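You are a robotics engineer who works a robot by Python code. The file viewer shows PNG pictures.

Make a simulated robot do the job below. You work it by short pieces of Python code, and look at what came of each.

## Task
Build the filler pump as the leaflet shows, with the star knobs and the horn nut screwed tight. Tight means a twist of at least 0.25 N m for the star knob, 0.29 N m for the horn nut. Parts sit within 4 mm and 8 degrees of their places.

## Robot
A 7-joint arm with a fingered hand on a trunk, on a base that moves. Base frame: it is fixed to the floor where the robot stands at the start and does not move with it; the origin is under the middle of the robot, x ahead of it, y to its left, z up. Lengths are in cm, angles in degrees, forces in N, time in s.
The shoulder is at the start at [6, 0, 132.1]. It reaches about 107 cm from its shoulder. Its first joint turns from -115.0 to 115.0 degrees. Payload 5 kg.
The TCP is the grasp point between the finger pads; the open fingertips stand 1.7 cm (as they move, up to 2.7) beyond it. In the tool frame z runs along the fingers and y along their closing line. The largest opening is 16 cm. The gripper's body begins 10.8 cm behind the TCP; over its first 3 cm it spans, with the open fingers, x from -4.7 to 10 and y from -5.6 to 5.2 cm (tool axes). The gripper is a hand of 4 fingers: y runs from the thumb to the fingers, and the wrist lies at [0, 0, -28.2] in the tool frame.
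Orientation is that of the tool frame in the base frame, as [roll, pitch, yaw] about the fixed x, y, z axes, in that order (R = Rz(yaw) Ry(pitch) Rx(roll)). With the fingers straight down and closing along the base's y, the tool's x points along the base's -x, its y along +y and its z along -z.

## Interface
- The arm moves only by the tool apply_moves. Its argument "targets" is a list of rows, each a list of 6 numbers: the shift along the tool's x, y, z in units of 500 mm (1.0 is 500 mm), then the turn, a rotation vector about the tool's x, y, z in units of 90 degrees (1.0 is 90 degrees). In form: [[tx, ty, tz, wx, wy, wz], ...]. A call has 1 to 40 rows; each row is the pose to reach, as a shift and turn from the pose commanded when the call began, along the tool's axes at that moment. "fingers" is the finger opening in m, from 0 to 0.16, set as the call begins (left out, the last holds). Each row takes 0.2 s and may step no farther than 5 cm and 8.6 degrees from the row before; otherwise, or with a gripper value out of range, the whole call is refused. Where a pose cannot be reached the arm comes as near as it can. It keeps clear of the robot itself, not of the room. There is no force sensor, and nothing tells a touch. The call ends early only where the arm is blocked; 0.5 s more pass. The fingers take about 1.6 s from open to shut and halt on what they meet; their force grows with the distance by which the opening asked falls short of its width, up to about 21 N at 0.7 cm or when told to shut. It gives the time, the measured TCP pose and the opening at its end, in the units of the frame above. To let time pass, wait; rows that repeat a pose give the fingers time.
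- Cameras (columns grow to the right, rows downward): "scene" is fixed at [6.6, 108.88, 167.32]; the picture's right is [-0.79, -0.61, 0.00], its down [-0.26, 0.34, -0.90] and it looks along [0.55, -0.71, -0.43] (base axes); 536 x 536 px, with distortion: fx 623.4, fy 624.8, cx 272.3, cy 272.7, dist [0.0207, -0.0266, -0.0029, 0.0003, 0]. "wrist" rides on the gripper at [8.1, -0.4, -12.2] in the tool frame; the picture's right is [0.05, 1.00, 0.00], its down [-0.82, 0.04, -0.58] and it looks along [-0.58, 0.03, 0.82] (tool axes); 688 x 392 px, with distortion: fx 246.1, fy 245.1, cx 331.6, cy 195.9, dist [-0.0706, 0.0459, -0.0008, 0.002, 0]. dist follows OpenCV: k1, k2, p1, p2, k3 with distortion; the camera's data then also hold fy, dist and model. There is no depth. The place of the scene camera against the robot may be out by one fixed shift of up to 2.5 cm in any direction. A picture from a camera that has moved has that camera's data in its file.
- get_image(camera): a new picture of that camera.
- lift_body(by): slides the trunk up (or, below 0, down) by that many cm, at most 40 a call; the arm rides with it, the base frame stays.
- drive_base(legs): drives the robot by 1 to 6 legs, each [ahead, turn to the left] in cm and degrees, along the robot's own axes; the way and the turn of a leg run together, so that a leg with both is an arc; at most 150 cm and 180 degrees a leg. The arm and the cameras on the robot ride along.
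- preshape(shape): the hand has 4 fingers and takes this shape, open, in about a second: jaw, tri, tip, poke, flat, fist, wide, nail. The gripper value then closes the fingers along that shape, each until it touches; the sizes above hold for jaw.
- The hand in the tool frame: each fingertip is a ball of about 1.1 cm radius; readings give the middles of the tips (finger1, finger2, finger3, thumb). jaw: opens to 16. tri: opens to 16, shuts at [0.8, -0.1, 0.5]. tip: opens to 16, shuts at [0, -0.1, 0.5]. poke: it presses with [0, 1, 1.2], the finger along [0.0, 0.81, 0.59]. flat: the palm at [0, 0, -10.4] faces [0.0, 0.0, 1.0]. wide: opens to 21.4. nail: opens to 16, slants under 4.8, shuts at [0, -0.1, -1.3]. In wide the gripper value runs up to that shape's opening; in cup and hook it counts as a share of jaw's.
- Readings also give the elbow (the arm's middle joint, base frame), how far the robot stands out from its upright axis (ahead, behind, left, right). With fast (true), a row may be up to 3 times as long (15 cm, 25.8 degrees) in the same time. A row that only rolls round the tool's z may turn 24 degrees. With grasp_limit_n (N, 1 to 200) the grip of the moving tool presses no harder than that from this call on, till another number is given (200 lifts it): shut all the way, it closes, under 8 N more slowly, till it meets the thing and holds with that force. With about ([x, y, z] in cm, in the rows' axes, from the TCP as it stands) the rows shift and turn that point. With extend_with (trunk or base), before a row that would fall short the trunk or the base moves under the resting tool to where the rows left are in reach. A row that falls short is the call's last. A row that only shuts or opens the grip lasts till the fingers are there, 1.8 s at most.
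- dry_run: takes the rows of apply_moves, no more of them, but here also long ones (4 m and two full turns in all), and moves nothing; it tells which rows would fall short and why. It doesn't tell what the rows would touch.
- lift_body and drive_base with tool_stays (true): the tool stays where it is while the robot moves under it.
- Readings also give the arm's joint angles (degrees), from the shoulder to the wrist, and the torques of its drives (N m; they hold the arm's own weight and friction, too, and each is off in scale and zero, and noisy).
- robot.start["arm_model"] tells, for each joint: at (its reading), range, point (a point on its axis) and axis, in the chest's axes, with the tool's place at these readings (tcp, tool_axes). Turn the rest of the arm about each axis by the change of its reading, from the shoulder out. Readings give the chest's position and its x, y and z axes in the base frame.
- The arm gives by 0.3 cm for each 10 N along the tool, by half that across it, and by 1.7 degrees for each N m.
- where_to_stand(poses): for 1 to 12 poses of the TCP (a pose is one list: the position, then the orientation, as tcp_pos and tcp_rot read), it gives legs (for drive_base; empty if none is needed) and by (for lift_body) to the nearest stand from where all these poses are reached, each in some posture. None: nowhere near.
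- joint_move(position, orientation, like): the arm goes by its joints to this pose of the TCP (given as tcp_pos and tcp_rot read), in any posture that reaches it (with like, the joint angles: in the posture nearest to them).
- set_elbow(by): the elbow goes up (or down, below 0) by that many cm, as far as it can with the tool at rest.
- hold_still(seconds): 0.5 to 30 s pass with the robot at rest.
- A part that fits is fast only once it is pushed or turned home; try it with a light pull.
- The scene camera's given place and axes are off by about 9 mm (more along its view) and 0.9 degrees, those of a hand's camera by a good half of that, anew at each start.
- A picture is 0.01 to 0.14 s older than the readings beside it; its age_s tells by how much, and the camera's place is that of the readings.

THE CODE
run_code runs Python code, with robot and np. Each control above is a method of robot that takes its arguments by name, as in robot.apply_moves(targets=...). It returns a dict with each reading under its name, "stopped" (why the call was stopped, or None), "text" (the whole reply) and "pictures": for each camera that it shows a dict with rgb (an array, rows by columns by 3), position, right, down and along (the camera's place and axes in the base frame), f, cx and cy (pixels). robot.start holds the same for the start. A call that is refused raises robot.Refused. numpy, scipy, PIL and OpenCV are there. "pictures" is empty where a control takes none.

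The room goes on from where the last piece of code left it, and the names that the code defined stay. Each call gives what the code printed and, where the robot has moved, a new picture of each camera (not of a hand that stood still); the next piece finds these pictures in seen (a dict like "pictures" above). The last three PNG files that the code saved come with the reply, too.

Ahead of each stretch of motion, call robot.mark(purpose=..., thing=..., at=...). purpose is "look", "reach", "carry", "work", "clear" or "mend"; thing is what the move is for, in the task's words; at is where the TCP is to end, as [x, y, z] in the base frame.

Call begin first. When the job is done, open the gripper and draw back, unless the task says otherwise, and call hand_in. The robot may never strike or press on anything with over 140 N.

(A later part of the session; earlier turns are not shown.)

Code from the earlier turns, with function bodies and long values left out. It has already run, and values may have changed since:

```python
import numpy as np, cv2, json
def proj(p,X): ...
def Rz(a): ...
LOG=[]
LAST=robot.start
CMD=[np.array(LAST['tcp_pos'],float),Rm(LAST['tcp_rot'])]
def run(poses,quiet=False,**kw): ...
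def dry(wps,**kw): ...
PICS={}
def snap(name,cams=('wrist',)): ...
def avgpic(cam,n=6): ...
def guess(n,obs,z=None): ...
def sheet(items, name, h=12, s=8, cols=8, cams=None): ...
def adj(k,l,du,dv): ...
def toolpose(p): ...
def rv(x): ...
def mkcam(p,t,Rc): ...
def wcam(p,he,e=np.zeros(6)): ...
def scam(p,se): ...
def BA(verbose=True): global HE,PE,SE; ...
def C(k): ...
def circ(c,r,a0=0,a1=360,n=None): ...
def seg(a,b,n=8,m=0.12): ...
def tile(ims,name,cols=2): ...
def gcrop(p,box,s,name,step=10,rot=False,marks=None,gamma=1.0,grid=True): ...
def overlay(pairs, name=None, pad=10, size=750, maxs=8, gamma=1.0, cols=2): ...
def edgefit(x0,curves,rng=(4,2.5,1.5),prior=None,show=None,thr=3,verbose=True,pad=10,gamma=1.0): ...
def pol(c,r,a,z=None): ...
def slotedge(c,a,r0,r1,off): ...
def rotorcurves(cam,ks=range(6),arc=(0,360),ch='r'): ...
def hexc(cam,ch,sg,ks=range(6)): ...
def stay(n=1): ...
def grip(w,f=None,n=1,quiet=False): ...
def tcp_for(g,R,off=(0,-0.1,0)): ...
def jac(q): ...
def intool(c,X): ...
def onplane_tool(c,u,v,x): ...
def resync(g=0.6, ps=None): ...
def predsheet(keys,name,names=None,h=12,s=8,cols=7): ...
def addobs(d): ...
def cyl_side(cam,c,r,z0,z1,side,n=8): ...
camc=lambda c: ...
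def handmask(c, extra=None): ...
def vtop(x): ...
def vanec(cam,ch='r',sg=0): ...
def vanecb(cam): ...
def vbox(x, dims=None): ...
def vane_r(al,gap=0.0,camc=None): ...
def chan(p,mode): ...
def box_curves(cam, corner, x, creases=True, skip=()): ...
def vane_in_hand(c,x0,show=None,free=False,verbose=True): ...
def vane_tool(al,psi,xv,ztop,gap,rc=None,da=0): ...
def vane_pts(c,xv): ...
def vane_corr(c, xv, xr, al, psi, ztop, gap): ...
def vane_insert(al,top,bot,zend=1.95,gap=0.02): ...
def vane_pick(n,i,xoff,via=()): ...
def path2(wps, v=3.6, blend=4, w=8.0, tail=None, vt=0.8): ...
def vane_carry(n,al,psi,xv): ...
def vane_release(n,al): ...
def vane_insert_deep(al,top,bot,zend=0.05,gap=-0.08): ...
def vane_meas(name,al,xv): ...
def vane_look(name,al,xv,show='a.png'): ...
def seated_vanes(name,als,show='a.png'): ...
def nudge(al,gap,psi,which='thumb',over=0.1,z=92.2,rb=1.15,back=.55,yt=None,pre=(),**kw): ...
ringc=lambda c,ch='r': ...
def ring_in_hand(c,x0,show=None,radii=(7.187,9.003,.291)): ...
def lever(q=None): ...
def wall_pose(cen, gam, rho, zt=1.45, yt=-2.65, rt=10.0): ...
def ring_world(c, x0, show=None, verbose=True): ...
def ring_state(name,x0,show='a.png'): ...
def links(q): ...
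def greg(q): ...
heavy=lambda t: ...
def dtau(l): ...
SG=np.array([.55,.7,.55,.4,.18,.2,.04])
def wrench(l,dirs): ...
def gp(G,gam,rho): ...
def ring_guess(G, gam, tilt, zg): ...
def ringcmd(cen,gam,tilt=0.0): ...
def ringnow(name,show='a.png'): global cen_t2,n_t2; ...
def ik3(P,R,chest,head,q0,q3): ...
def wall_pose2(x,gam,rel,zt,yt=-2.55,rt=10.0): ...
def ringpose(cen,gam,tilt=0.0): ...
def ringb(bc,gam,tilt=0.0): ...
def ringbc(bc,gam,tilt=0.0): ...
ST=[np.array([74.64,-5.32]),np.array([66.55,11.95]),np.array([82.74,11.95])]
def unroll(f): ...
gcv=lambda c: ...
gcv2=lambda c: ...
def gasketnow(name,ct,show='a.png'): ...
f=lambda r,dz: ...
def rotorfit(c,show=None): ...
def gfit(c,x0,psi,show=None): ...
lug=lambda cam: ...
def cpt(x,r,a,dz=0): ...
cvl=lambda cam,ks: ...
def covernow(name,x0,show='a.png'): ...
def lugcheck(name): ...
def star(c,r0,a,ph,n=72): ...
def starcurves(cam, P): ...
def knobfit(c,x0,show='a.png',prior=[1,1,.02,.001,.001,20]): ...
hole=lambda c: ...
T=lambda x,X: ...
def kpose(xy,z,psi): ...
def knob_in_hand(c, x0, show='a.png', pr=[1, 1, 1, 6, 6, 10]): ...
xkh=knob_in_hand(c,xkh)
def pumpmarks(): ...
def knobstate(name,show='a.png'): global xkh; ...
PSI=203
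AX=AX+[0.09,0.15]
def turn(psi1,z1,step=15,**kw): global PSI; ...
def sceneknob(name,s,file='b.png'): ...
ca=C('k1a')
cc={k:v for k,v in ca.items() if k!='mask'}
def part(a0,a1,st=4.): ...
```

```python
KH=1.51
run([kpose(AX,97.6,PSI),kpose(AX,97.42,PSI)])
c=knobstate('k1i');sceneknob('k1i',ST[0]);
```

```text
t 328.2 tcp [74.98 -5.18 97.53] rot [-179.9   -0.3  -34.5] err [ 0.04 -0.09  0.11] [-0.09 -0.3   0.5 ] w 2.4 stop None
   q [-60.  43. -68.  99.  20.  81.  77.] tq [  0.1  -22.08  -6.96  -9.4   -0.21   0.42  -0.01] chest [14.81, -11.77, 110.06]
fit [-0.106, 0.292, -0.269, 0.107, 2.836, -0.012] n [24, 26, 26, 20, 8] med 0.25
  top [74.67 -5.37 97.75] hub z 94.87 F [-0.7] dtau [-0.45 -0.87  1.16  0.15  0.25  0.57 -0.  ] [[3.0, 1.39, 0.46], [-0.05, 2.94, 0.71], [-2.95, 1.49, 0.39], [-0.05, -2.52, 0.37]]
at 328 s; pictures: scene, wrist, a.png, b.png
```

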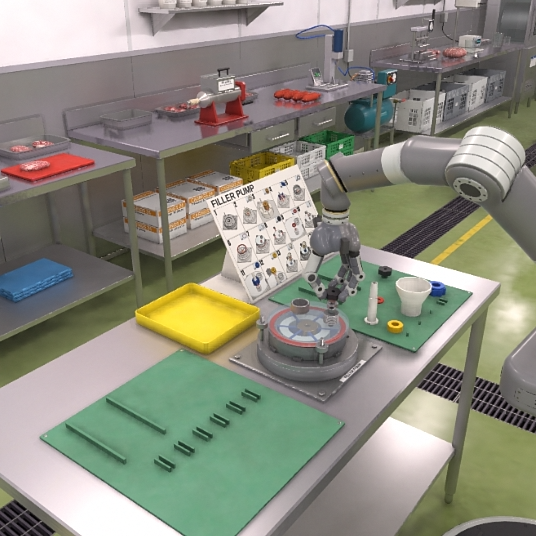

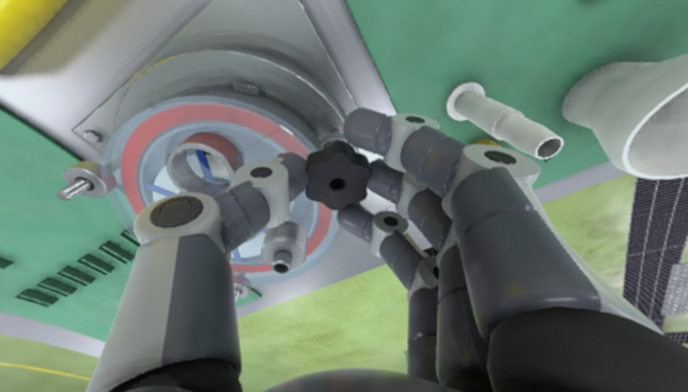

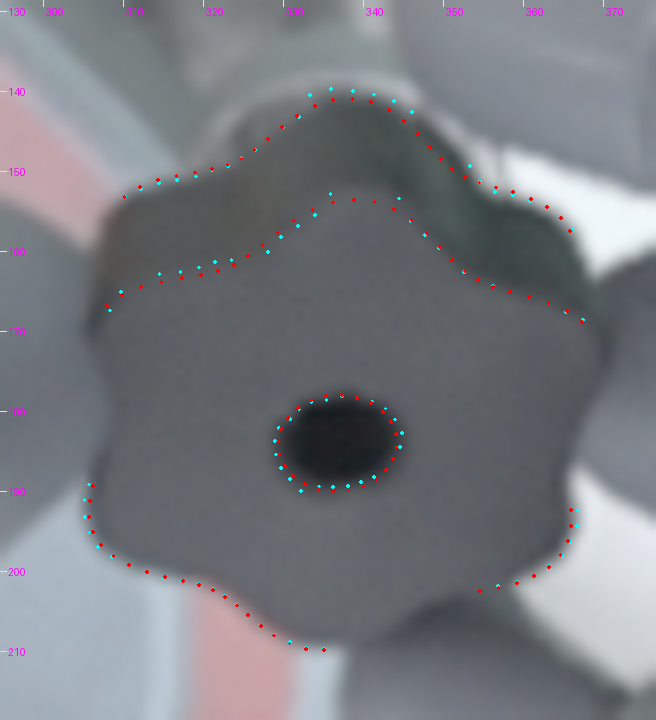

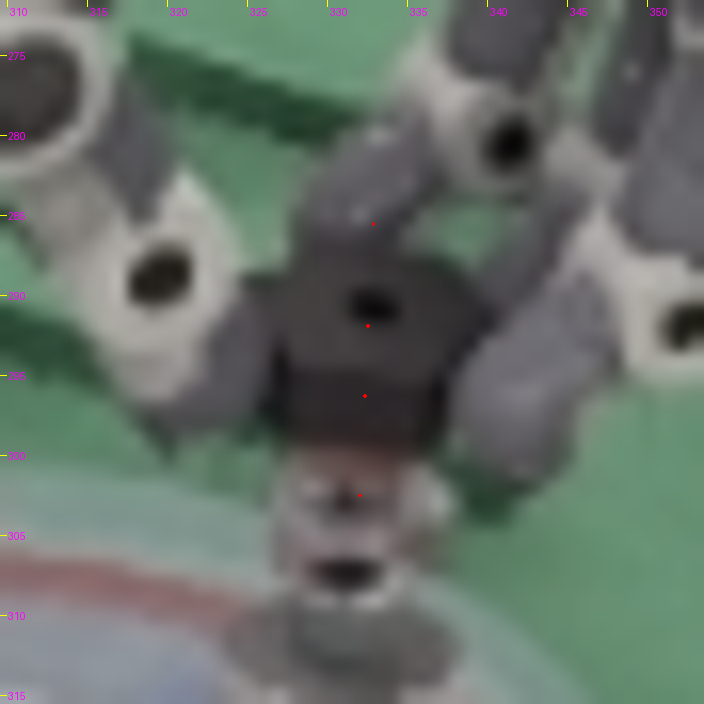

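```python
run([kpose(AX,97.27,PSI),kpose(AX,97.14,PSI)])
c=knobstate('k1j');sceneknob('k1j',ST[0]);
```

```text
t 328.7 tcp [75.07 -5.24 97.35] rot [180.   -0.4 -34.6] err [ 0.13 -0.15  0.21] [-0.23 -0.33  0.4 ] w 2.38 stop None
   q [-60.  43. -68.  99.  20.  80.  77.] tq [ -1.24 -21.68  -5.41  -7.73  -0.06   1.07   0.05] chest [14.82, -11.79, 110.06]
fit [-0.001, 0.229, -0.35, -2.73, -1.722, 0.688] n [23, 18, 26, 20, 7] med 0.19
  top [74.92 -5.44 97.71] hub z 94.83 F [-5.3] dtau [-1.79 -0.45  2.73  1.83  0.4   1.22  0.06] [[3.0, 1.39, 0.46], [0.02, 2.79, 0.71], [-2.95, 1.49, 0.39], [-0.05, -2.52, 0.37]]
at 329 s; pictures: scene, wrist, a.png, b.png
```

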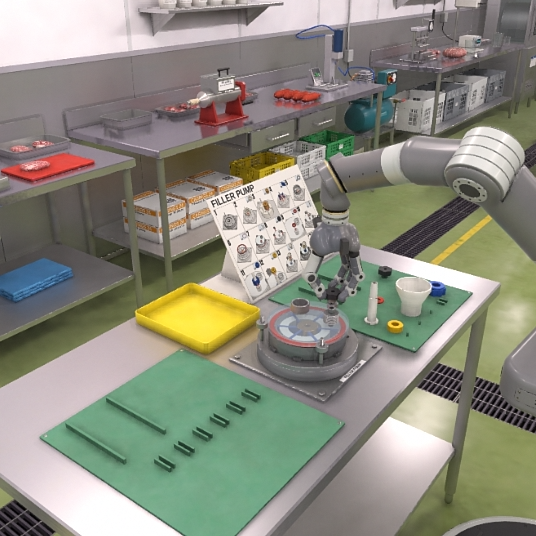

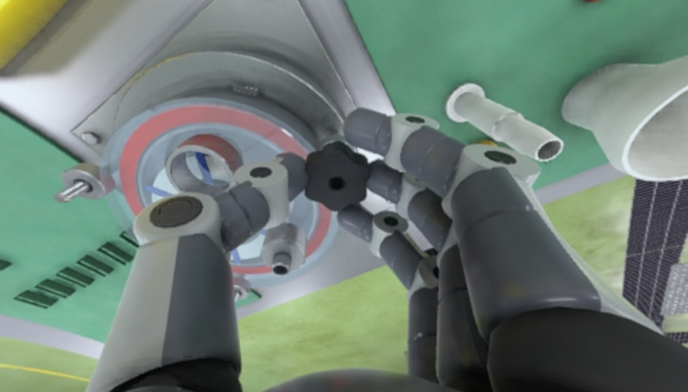

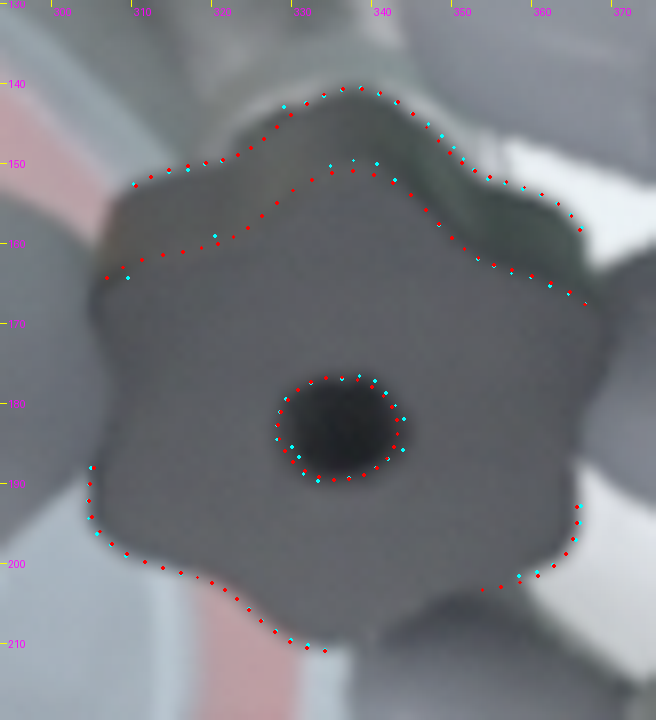

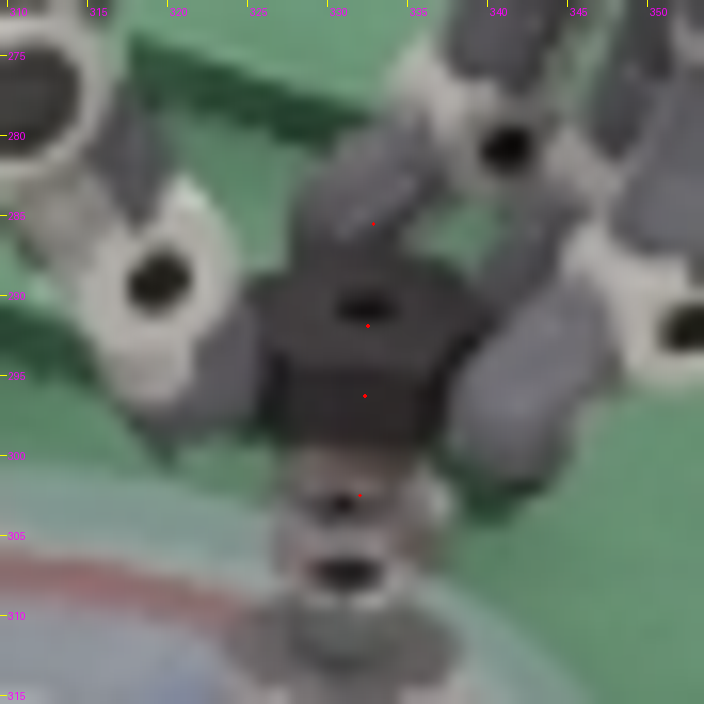

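```python
def wr(l=None):
    l=l or LAST;head=l['robot x, y, heading'][2]
    J=jac(np.array(l['joint angles']));J[:3]*=.30
    B=np.array([np.r_[Rz(-head)@np.array(d[:3],float),Rz(-head)@np.array(d[3:],float)] for d in np.eye(6)[[0,1,2,5]]]).T
    M=J.T@B/SG[:,None];x=np.linalg.lstsq(M,dtau(l)/SG,rcond=None)[0];return x,np.sqrt(np.diag(np.linalg.inv(M.T@M)))
print(SG)
for l in LOG[-9:]: print(l['time'],np.round(l['tcp_pos'],2),l['tcp_rot'][2],wr(l)[0])
print(wr()[1])
```

```text
[0.55 0.7  0.55 0.4  0.18 0.2  0.04]
316.7 [ 87.74 -41.74  91.46] 110.6 [-0.47 -0.12  0.27  0.04]
320.4 [74.72 -5.63 99.2 ] -154.9 [ 0.   -0.03  0.06  0.  ]
321.7 [75.   -5.65 98.72] -155.0 [ 0.1  -0.15 -7.47  0.02]
322.4 [74.87 -5.61 98.28] -156.8 [ 1.35 -0.04 -0.77 -0.04]
324.5 [74.43 -5.33 98.41] 84.9 [-2.54 -1.68 -0.3  -0.02]
326.9 [74.89 -4.97 98.2 ] -34.7 [-0.96  2.04  3.43  0.01]
327.6 [74.99 -5.04 97.87] -34.5 [-0.18  1.26  2.44  0.03]
328.2 [74.98 -5.18 97.53] -34.5 [-1.57  1.63  0.64  0.  ]
328.7 [75.07 -5.24 97.35] -34.6 [-4.24  3.25 -1.71 -0.06]
[0.87 0.48 1.22 0.04]
at 329 s; pictures: none, as the robot has not moved
```

```python
KOFF=np.array([-0.08,0.28,0]);AX=AX+[0.04,-0.05]
robot.mark(purpose='work',thing='star knob',at=[*ST[0],97.1])
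turn(-95,97.15,15);print(wr()[0])
c=knobstate('k1k',None);ims=[sceneknob('k1k',ST[0],None)]
grip(5.2)
snap('k1l',('wrist','scene'));ims+=[sceneknob('k1l',ST[0],None),gcrop(PICS['k1l'],(280,120,400,230),6,None,10,gamma=.6)]
c=handmask(C('k1l'));x=knob_in_hand(c,xkh,None);print(c['tool'][0]+c['tool'][1]@x[:3])
tile(ims,'a.png',2)
```

```text
t 330.3 tcp [74.97 -5.52 97.51] rot [180.   -0.2 -94.6] err [-0.12 -0.05  0.36] [-0.2   0.02  0.4 ] w 2.34 stop None
   q [-64.  56. -82.  99.  28.  94. 123.] tq [ -0.73 -22.7   -8.76  -7.84   0.4    0.6    0.01] chest [14.84, -11.75, 109.89]
[ 1.04  2.6  -5.76 -0.03]
fit [0.009, 0.237, -0.357, -3.084, -1.033, 1.196] n [22, 20, 25, 20, 8] med 0.24
  top [74.66 -5.54 97.79] hub z 94.91 F [-5.2] dtau [-1.28  3.62  1.6   0.39  0.87  0.69  0.02] [[2.97, 1.48, 0.37], [0.0, 2.84, 0.65], [-2.95, 1.49, 0.39], [0.02, -2.5, 0.52]]
t 331.7 tcp [75.03 -5.35 97.17] rot [180.   -0.1 -94.7] err [-0.06  0.12  0.02] [-0.1   0.01  0.3 ] w 5.2 stop None
   q [-64.  56. -82.  99.  29.  94. 123.] tq [  0.54 -24.47 -11.42  -8.05  -0.42  -0.08  -0.01] chest [14.87, -11.72, 109.89]
   tips [[2.99, 3.7, 0.62], [-0.05, 3.76, 0.67], [-3.0, 3.62, 0.55], [0.04, -3.84, 0.38]]
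fit [0.194, 0.233, -0.556, -3.534, -1.727, 2.382] n [20, 16, 23, 20, 9] med 0.29
[74.73 -5.52 97.71]
at 332 s; pictures: scene, wrist, a.png
```

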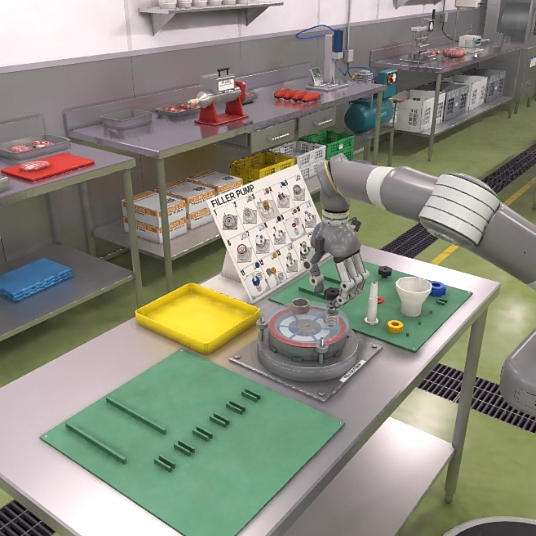

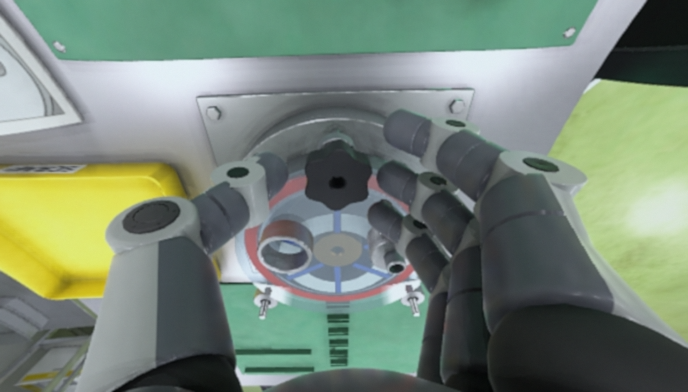

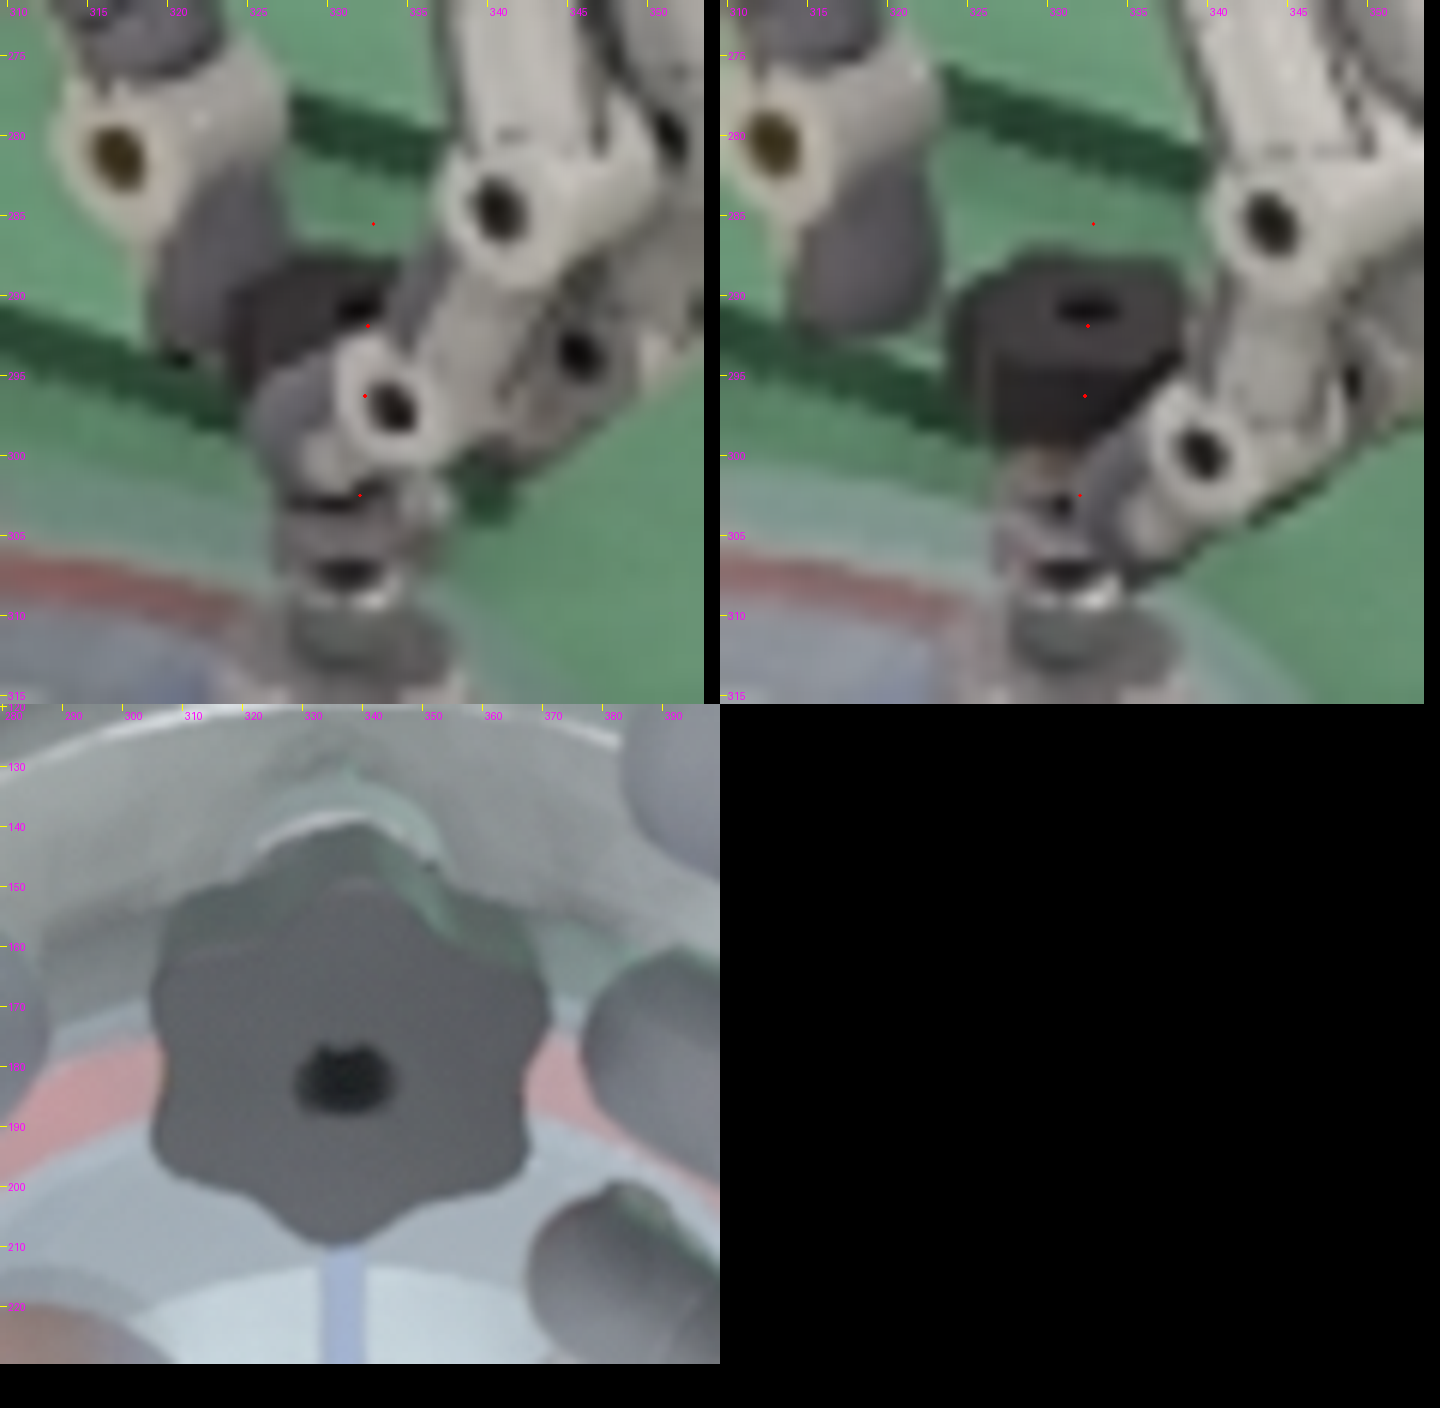

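```python
KOFF=np.array([0.0,0.18,0]);AX=np.array([74.76,-5.42])
turn(206,97.25,22,fingers=0.054)
snap('k1m');c=handmask(C('k1m'));x=knob_in_hand(c,[0,.18,-.45,0,0,0],'a.png');print(c['tool'][0]+c['tool'][1]@x[:3], LAST['fingertips'])
```

```text
t 335.4 tcp [74.84 -5.44 97.24] rot [-180.     0.3 -153.9] err [ 0.    0.14 -0.01] [ 0.13 -0.27  0.1 ] w 5.4 stop None
   q [ -20.   24.  -11.  100.  -13.   66. -131.] tq [  0.89 -25.98  -0.74 -12.27  -0.39  -0.06  -0.02] chest [14.88, -11.71, 109.92]
fit [0.133, 0.195, -0.45, -1.253, 0.07, -0.24] n [22, 29, 26, 20, 9] med 0.18
[74.56 -5.34 97.66] [[2.94, 3.66, 0.59], [-0.01, 3.68, 0.62], [-2.99, 3.77, 0.55], [0.04, -3.84, 0.38]]
at 335 s; pictures: scene, wrist, a.png
```

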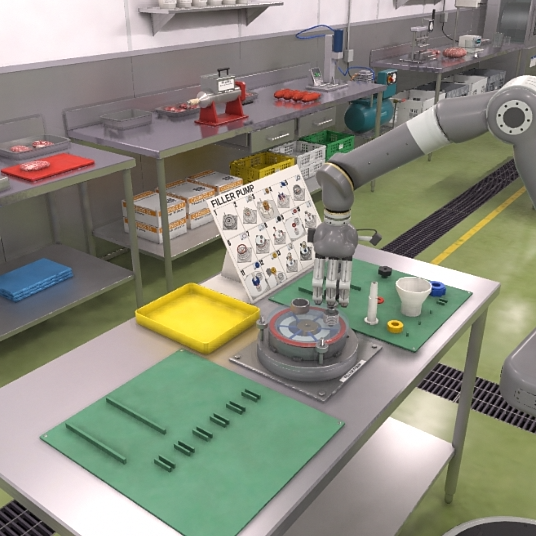

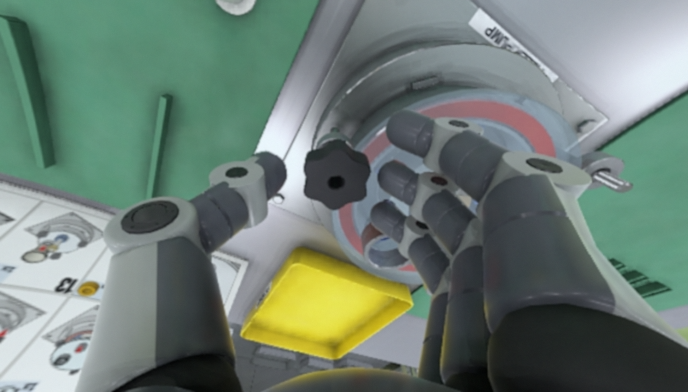

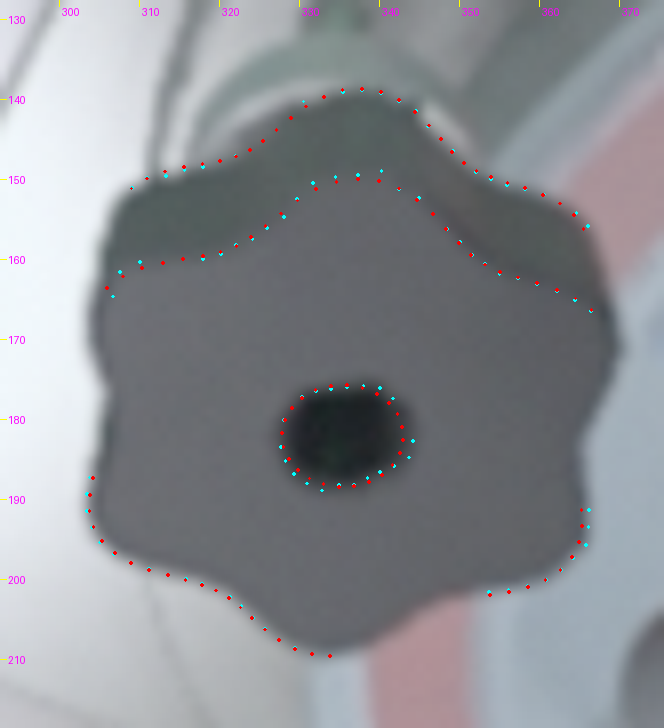

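```python
def tq(): return dtau(LAST)[6]
grip(1.9,200,n=1,quiet=True)
robot.mark(purpose='work',thing='star knob',at=[*ST[0],97.1])
for psi,z in ((106,97.17),(6,97.12),(-94,97.07)):
    turn(psi,z,17,quiet=True);print(psi,LAST['time'],'tq',tq().round(2),'F',wr()[0],LAST['tcp_pos'],LAST['joint angles'][6])
    if abs(tq())>0.13: break
c=knobstate('k1n');sceneknob('k1n',ST[0]);
```

```text
tips [[2.96, 1.76, 0.39], [0.01, 3.0, 0.71], [-3.0, 1.67, 0.3], [-0.04, -2.4, 0.3]]
106 338.7 tq 0.08 F [ 4.65 -0.13 -3.87 -0.08] [74.33, -5.33, 97.31] -40.4
6 340.6 tq 0.05 F [-0.32 -3.47  0.68 -0.05] [74.68, -5.02, 97.34] 45.2
-94 342.4 tq -0.02 F [-4.98  0.76 -2.09  0.02] [75.03, -5.42, 97.27] 122.3
fit [0.143, 0.292, -0.434, -2.309, -0.617, 1.055] n [22, 23, 26, 20, 9] med 0.23
  top [74.76 -5.54 97.61] hub z 94.73 F [-5.6] dtau [-1.09  2.15  0.85  2.08 -0.53  0.8  -0.02] [[2.97, 1.39, 0.35], [0.01, 2.91, 0.74], [-3.0, 1.39, 0.23], [0.08, -2.56, 0.38]]
at 342 s; pictures: scene, wrist, a.png, b.png
```

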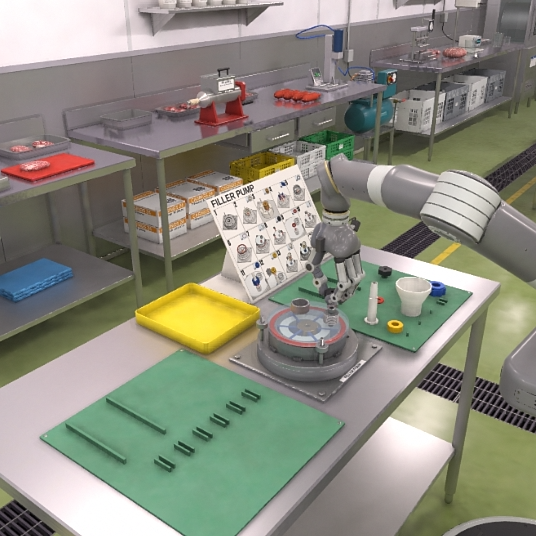

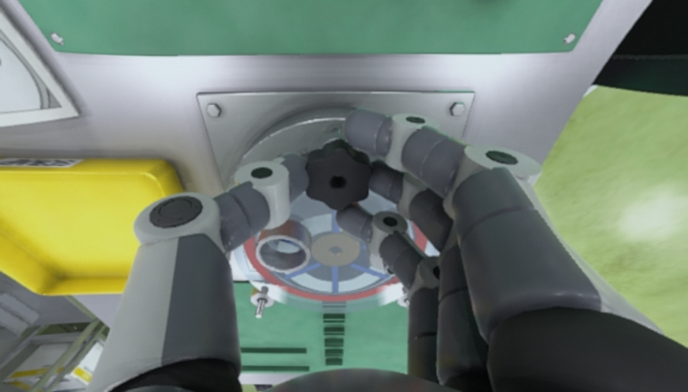

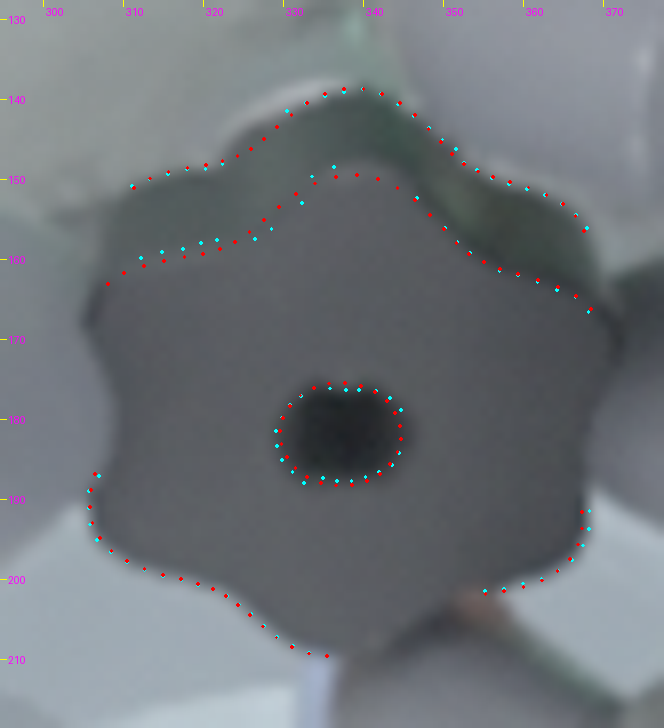

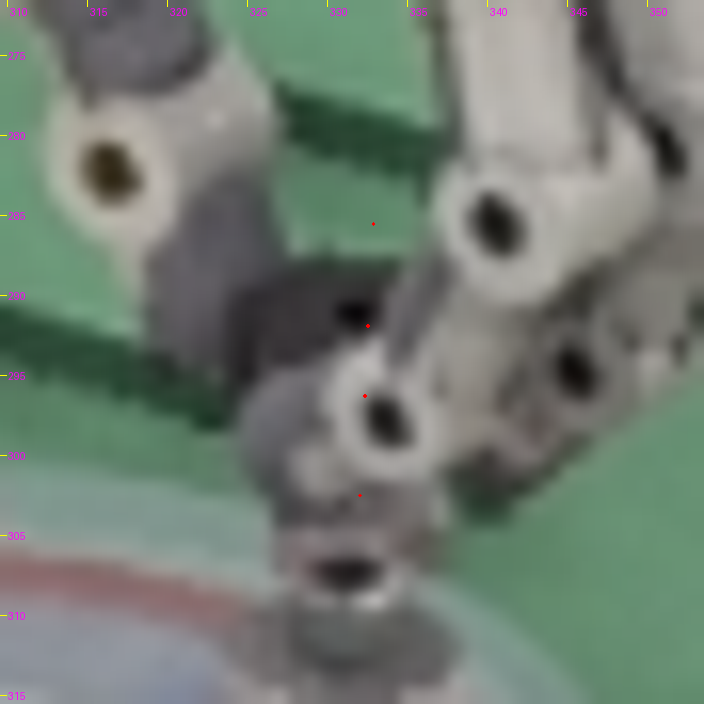

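```python
TURNS=360
def rewind(psi,z,w=5.4):
    global KOFF
    grip(w,n=1,quiet=True) if False else run(stay(1),quiet=True,fingers=w/100)
    KOFF=np.array([0,0.2,0]);turn(psi,z,23,quiet=True)
def stroke(psi1,z1,seg=75,step=17,lim=0.14,ask=1.9):
    global KOFF,TURNS
    KOFF=np.array([0,0.3,0]);run([kpose(AX,CMD[0][2],PSI)],quiet=True,fingers=ask/100,grasp_limit_n=200) if False else run(stay(1),quiet=True,fingers=ask/100,grasp_limit_n=200)
    n=int(np.ceil((PSI-psi1)/seg-1e-6));p0=PSI;z0=CMD[0][2]
    for k in range(1,n+1):
        ps=p0+(psi1-p0)*k/n;TURNS+=PSI-ps;turn(ps,z0+(z1-z0)*k/n,step,quiet=True)
        print(' psi',round(ps),'turned',round(TURNS),'t',LAST['time'],'tq',tq().round(2),'F',wr()[0],'j7',LAST['joint angles'][6],'w',LAST['gripper_width'])
        if abs(tq())>lim: return True
    return False
rewind(206,97.15)
done=stroke(-94,96.98)
c=knobstate('k1o');sceneknob('k1o',ST[0]);
```

```text
psi 131 turned 435 t 350.3 tq 0.06 F [ 3.15  1.42 -3.01 -0.05] j7 -62.4 w 2.51
 psi 56 turned 510 t 351.8 tq 0.07 F [ 1.5  -2.31  1.6  -0.06] j7 4.5 w 2.5
 psi -19 turned 585 t 353.4 tq 0.09 F [-3.82 -2.22  1.76 -0.09] j7 65.7 w 2.5
 psi -94 turned 660 t 355.0 tq 0.06 F [-1.81  1.2  -2.03 -0.06] j7 123.2 w 2.55
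fit [0.131, 0.36, -0.417, -0.578, 0.671, 1.036] n [24, 20, 27, 20, 9] med 0.21
  top [74.64 -5.57 97.48] hub z 94.6 F [-3.4] dtau [-0.75  2.43  0.46  0.74  0.05  0.69  0.06] [[3.06, 1.4, 0.27], [-0.04, 3.05, 0.72], [-2.95, 1.3, 0.3], [-0.08, -2.42, 0.31]]
at 355 s; pictures: scene, wrist, a.png, b.png
```

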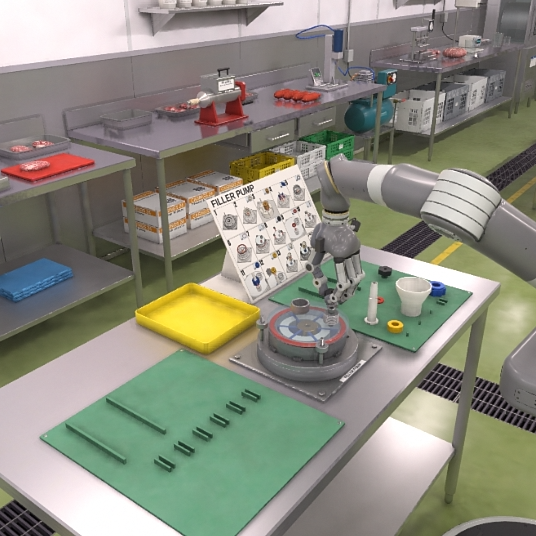

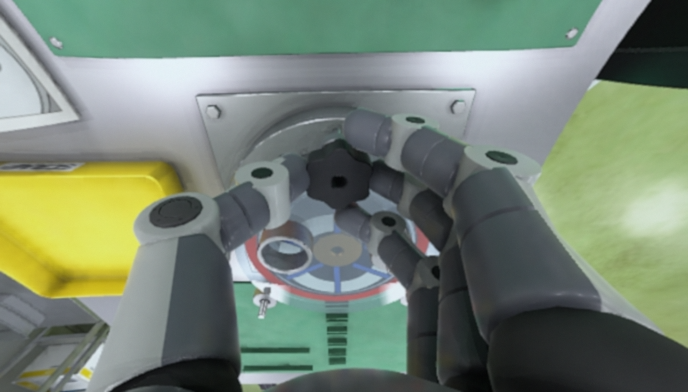

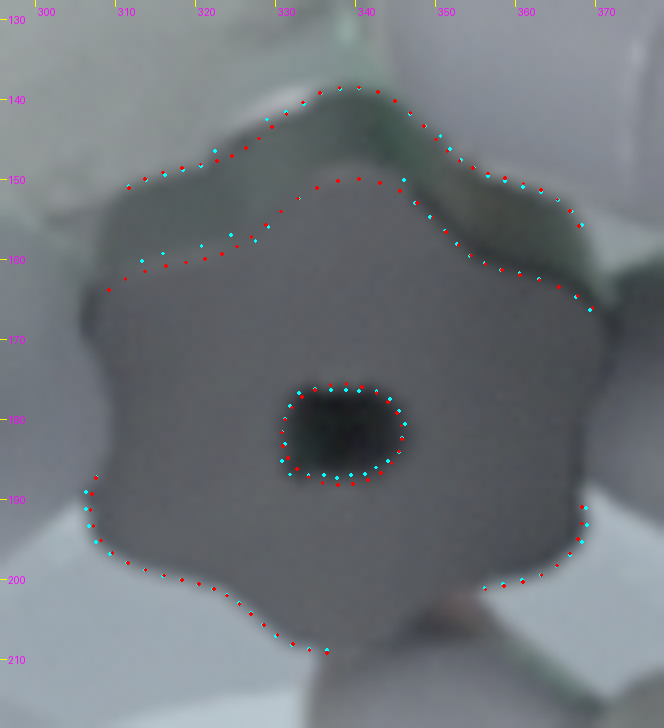

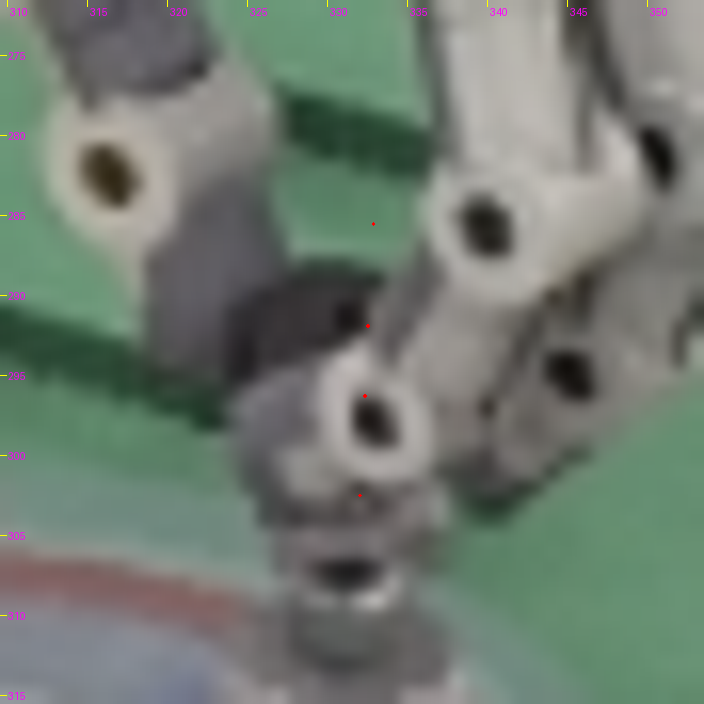

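```python
rewind(206,97.05)
done=stroke(-94,96.9,seg=60)
c=knobstate('k1p');sceneknob('k1p',ST[0]);
```

```text
psi 146 turned 720 t 362.5 tq 0.06 F [ 0.71  2.72 -2.7  -0.05] j7 -75.4 w 2.35
 psi 86 turned 780 t 363.9 tq 0.03 F [ 0.99 -0.33 -3.69 -0.03] j7 -21.5 w 2.47
 psi 26 turned 840 t 365.4 tq 0.06 F [-0.86 -2.03  0.55 -0.06] j7 29.9 w 2.51
 psi -34 turned 900 t 366.8 tq 0.02 F [-1.96 -1.73  4.6  -0.02] j7 77.7 w 2.51
 psi -94 turned 960 t 368.0 tq -0.01 F [-1.47 -0.82  0.33  0.  ] j7 123.9 w 2.51
fit [0.151, 0.312, -0.367, -2.358, -1.649, 1.892] n [24, 22, 29, 20, 9] med 0.26
  top [74.63 -5.48 97.37] hub z 94.49 F [-0.7] dtau [ 0.51  1.8  -1.17  0.55 -0.34  0.24 -0.01] [[3.0, 1.48, 0.31], [-0.05, 2.9, 0.64], [-3.01, 1.44, 0.2], [0.04, -2.39, 0.35]]
at 368 s; pictures: scene, wrist, a.png, b.png
```

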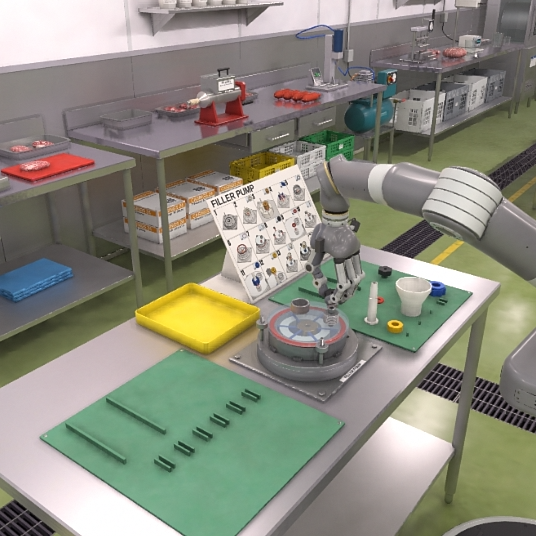

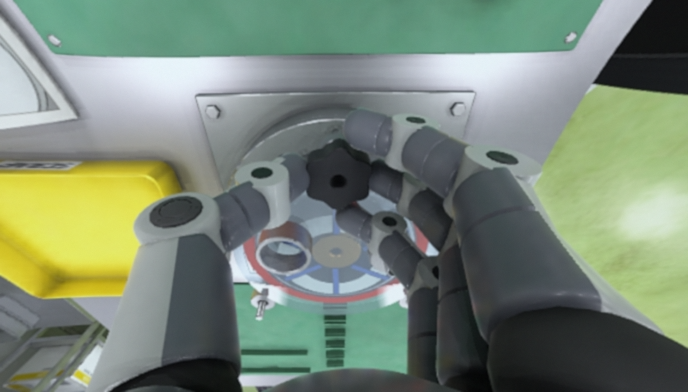

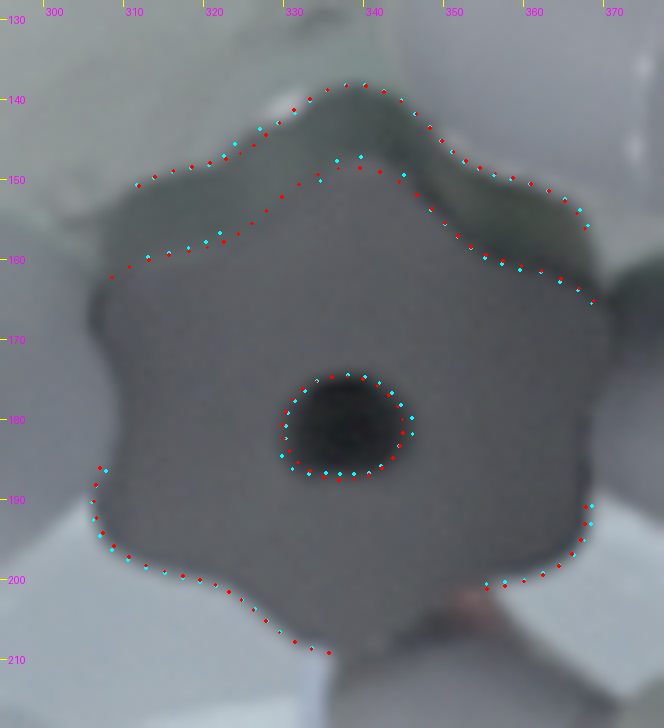

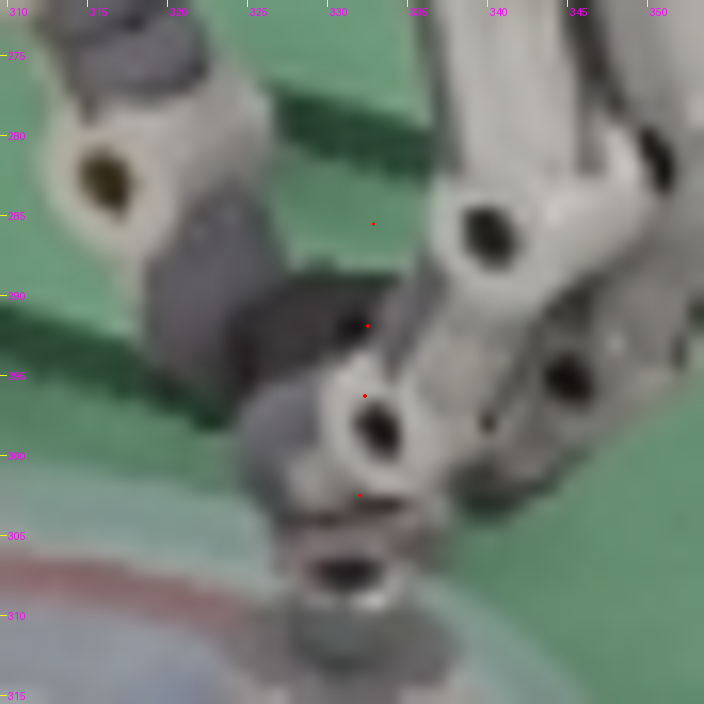

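```python
rewind(206,96.95)
done=stroke(-94,96.82,seg=50)
c=knobstate('k1q');sceneknob('k1q',ST[0]);
```

```text
psi 156 turned 1010 t 375.8 tq -0.01 F [-0.06  1.99 -1.05  0.02] j7 -85.5 w 2.45
 psi 106 turned 1060 t 377.3 tq -0.0 F [ 0.28 -0.3  -1.44 -0.  ] j7 -38.8 w 2.39
 psi 56 turned 1110 t 378.7 tq 0.08 F [ 0.7  -2.04  1.43 -0.08] j7 4.1 w 2.4
 psi 6 turned 1160 t 380.5 tq -0.02 F [-3.   -0.75  3.31  0.02] j7 46.6 w 2.34
 psi -44 turned 1210 t 381.9 tq 0.07 F [-3.39 -1.28  1.17 -0.07] j7 85.8 w 2.31
 psi -94 turned 1260 t 383.2 tq 0.01 F [-2.13 -1.28 -0.37 -0.01] j7 124.6 w 2.36
fit [0.15, 0.266, -0.398, -1.967, -0.807, 2.323] n [24, 23, 30, 20, 9] med 0.26
  top [74.69 -5.48 97.22] hub z 94.34 F [-1.9] dtau [ 0.67  1.61 -0.49  0.88 -0.63  0.16  0.01] [[3.02, 1.43, 0.34], [-0.02, 2.89, 0.6], [-2.97, 1.49, 0.41], [-0.08, -2.51, 0.46]]
at 383 s; pictures: scene, wrist, a.png, b.png
```

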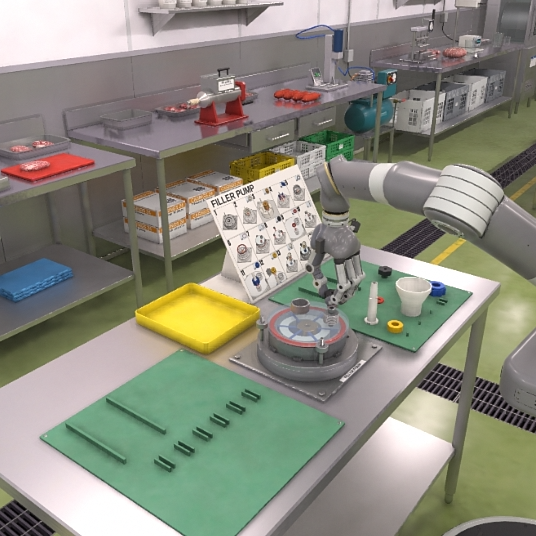

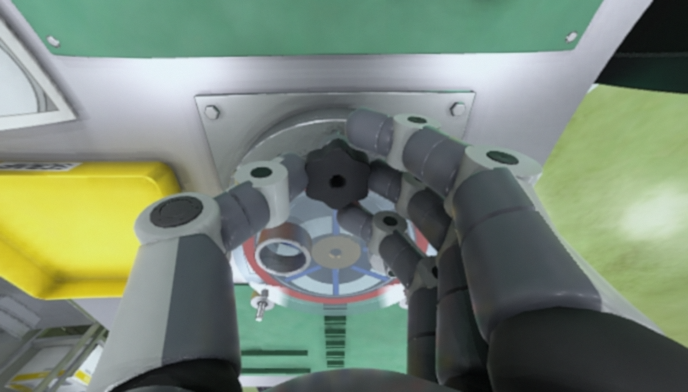

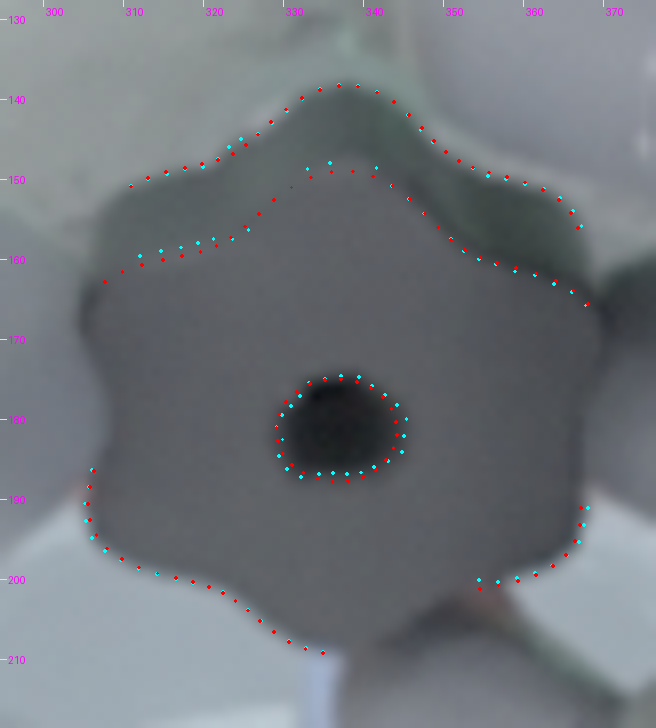

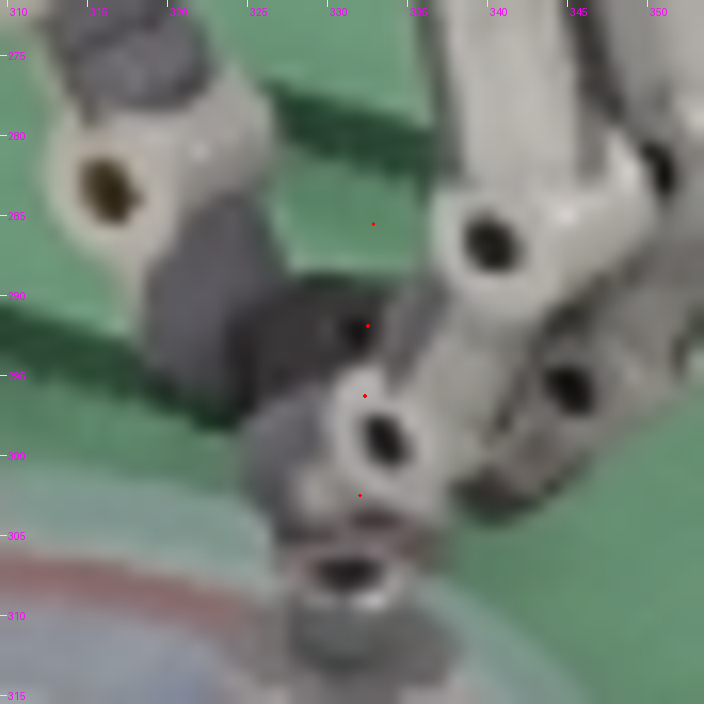

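```python
rewind(206,96.82)
done=stroke(86,96.77,seg=60)
c=knobstate('k1r');sceneknob('k1r',ST[0]);
```

```text
psi 146 turned 1320 t 390.8 tq 0.08 F [ 3.23  1.91 -4.38 -0.07] j7 -75.1 w 2.42
 psi 86 turned 1380 t 392.2 tq 0.07 F [-0.32 -2.48 -3.03 -0.07] j7 -21.0 w 2.37
fit [0.09, 0.391, -0.344, -3.882, -2.514, 3.594] n [20, 25, 30, 20, 9] med 0.2
  top [74.59 -5.14 97.23] hub z 94.35 F [-3.6] dtau [ 1.15  1.5  -1.15  1.58 -0.55 -0.2   0.07] [[3.05, 1.33, 0.44], [0.0, 3.04, 0.7], [-2.97, 1.5, 0.42], [-0.06, -2.39, 0.42]]
at 392 s; pictures: scene, wrist, a.png, b.png
```

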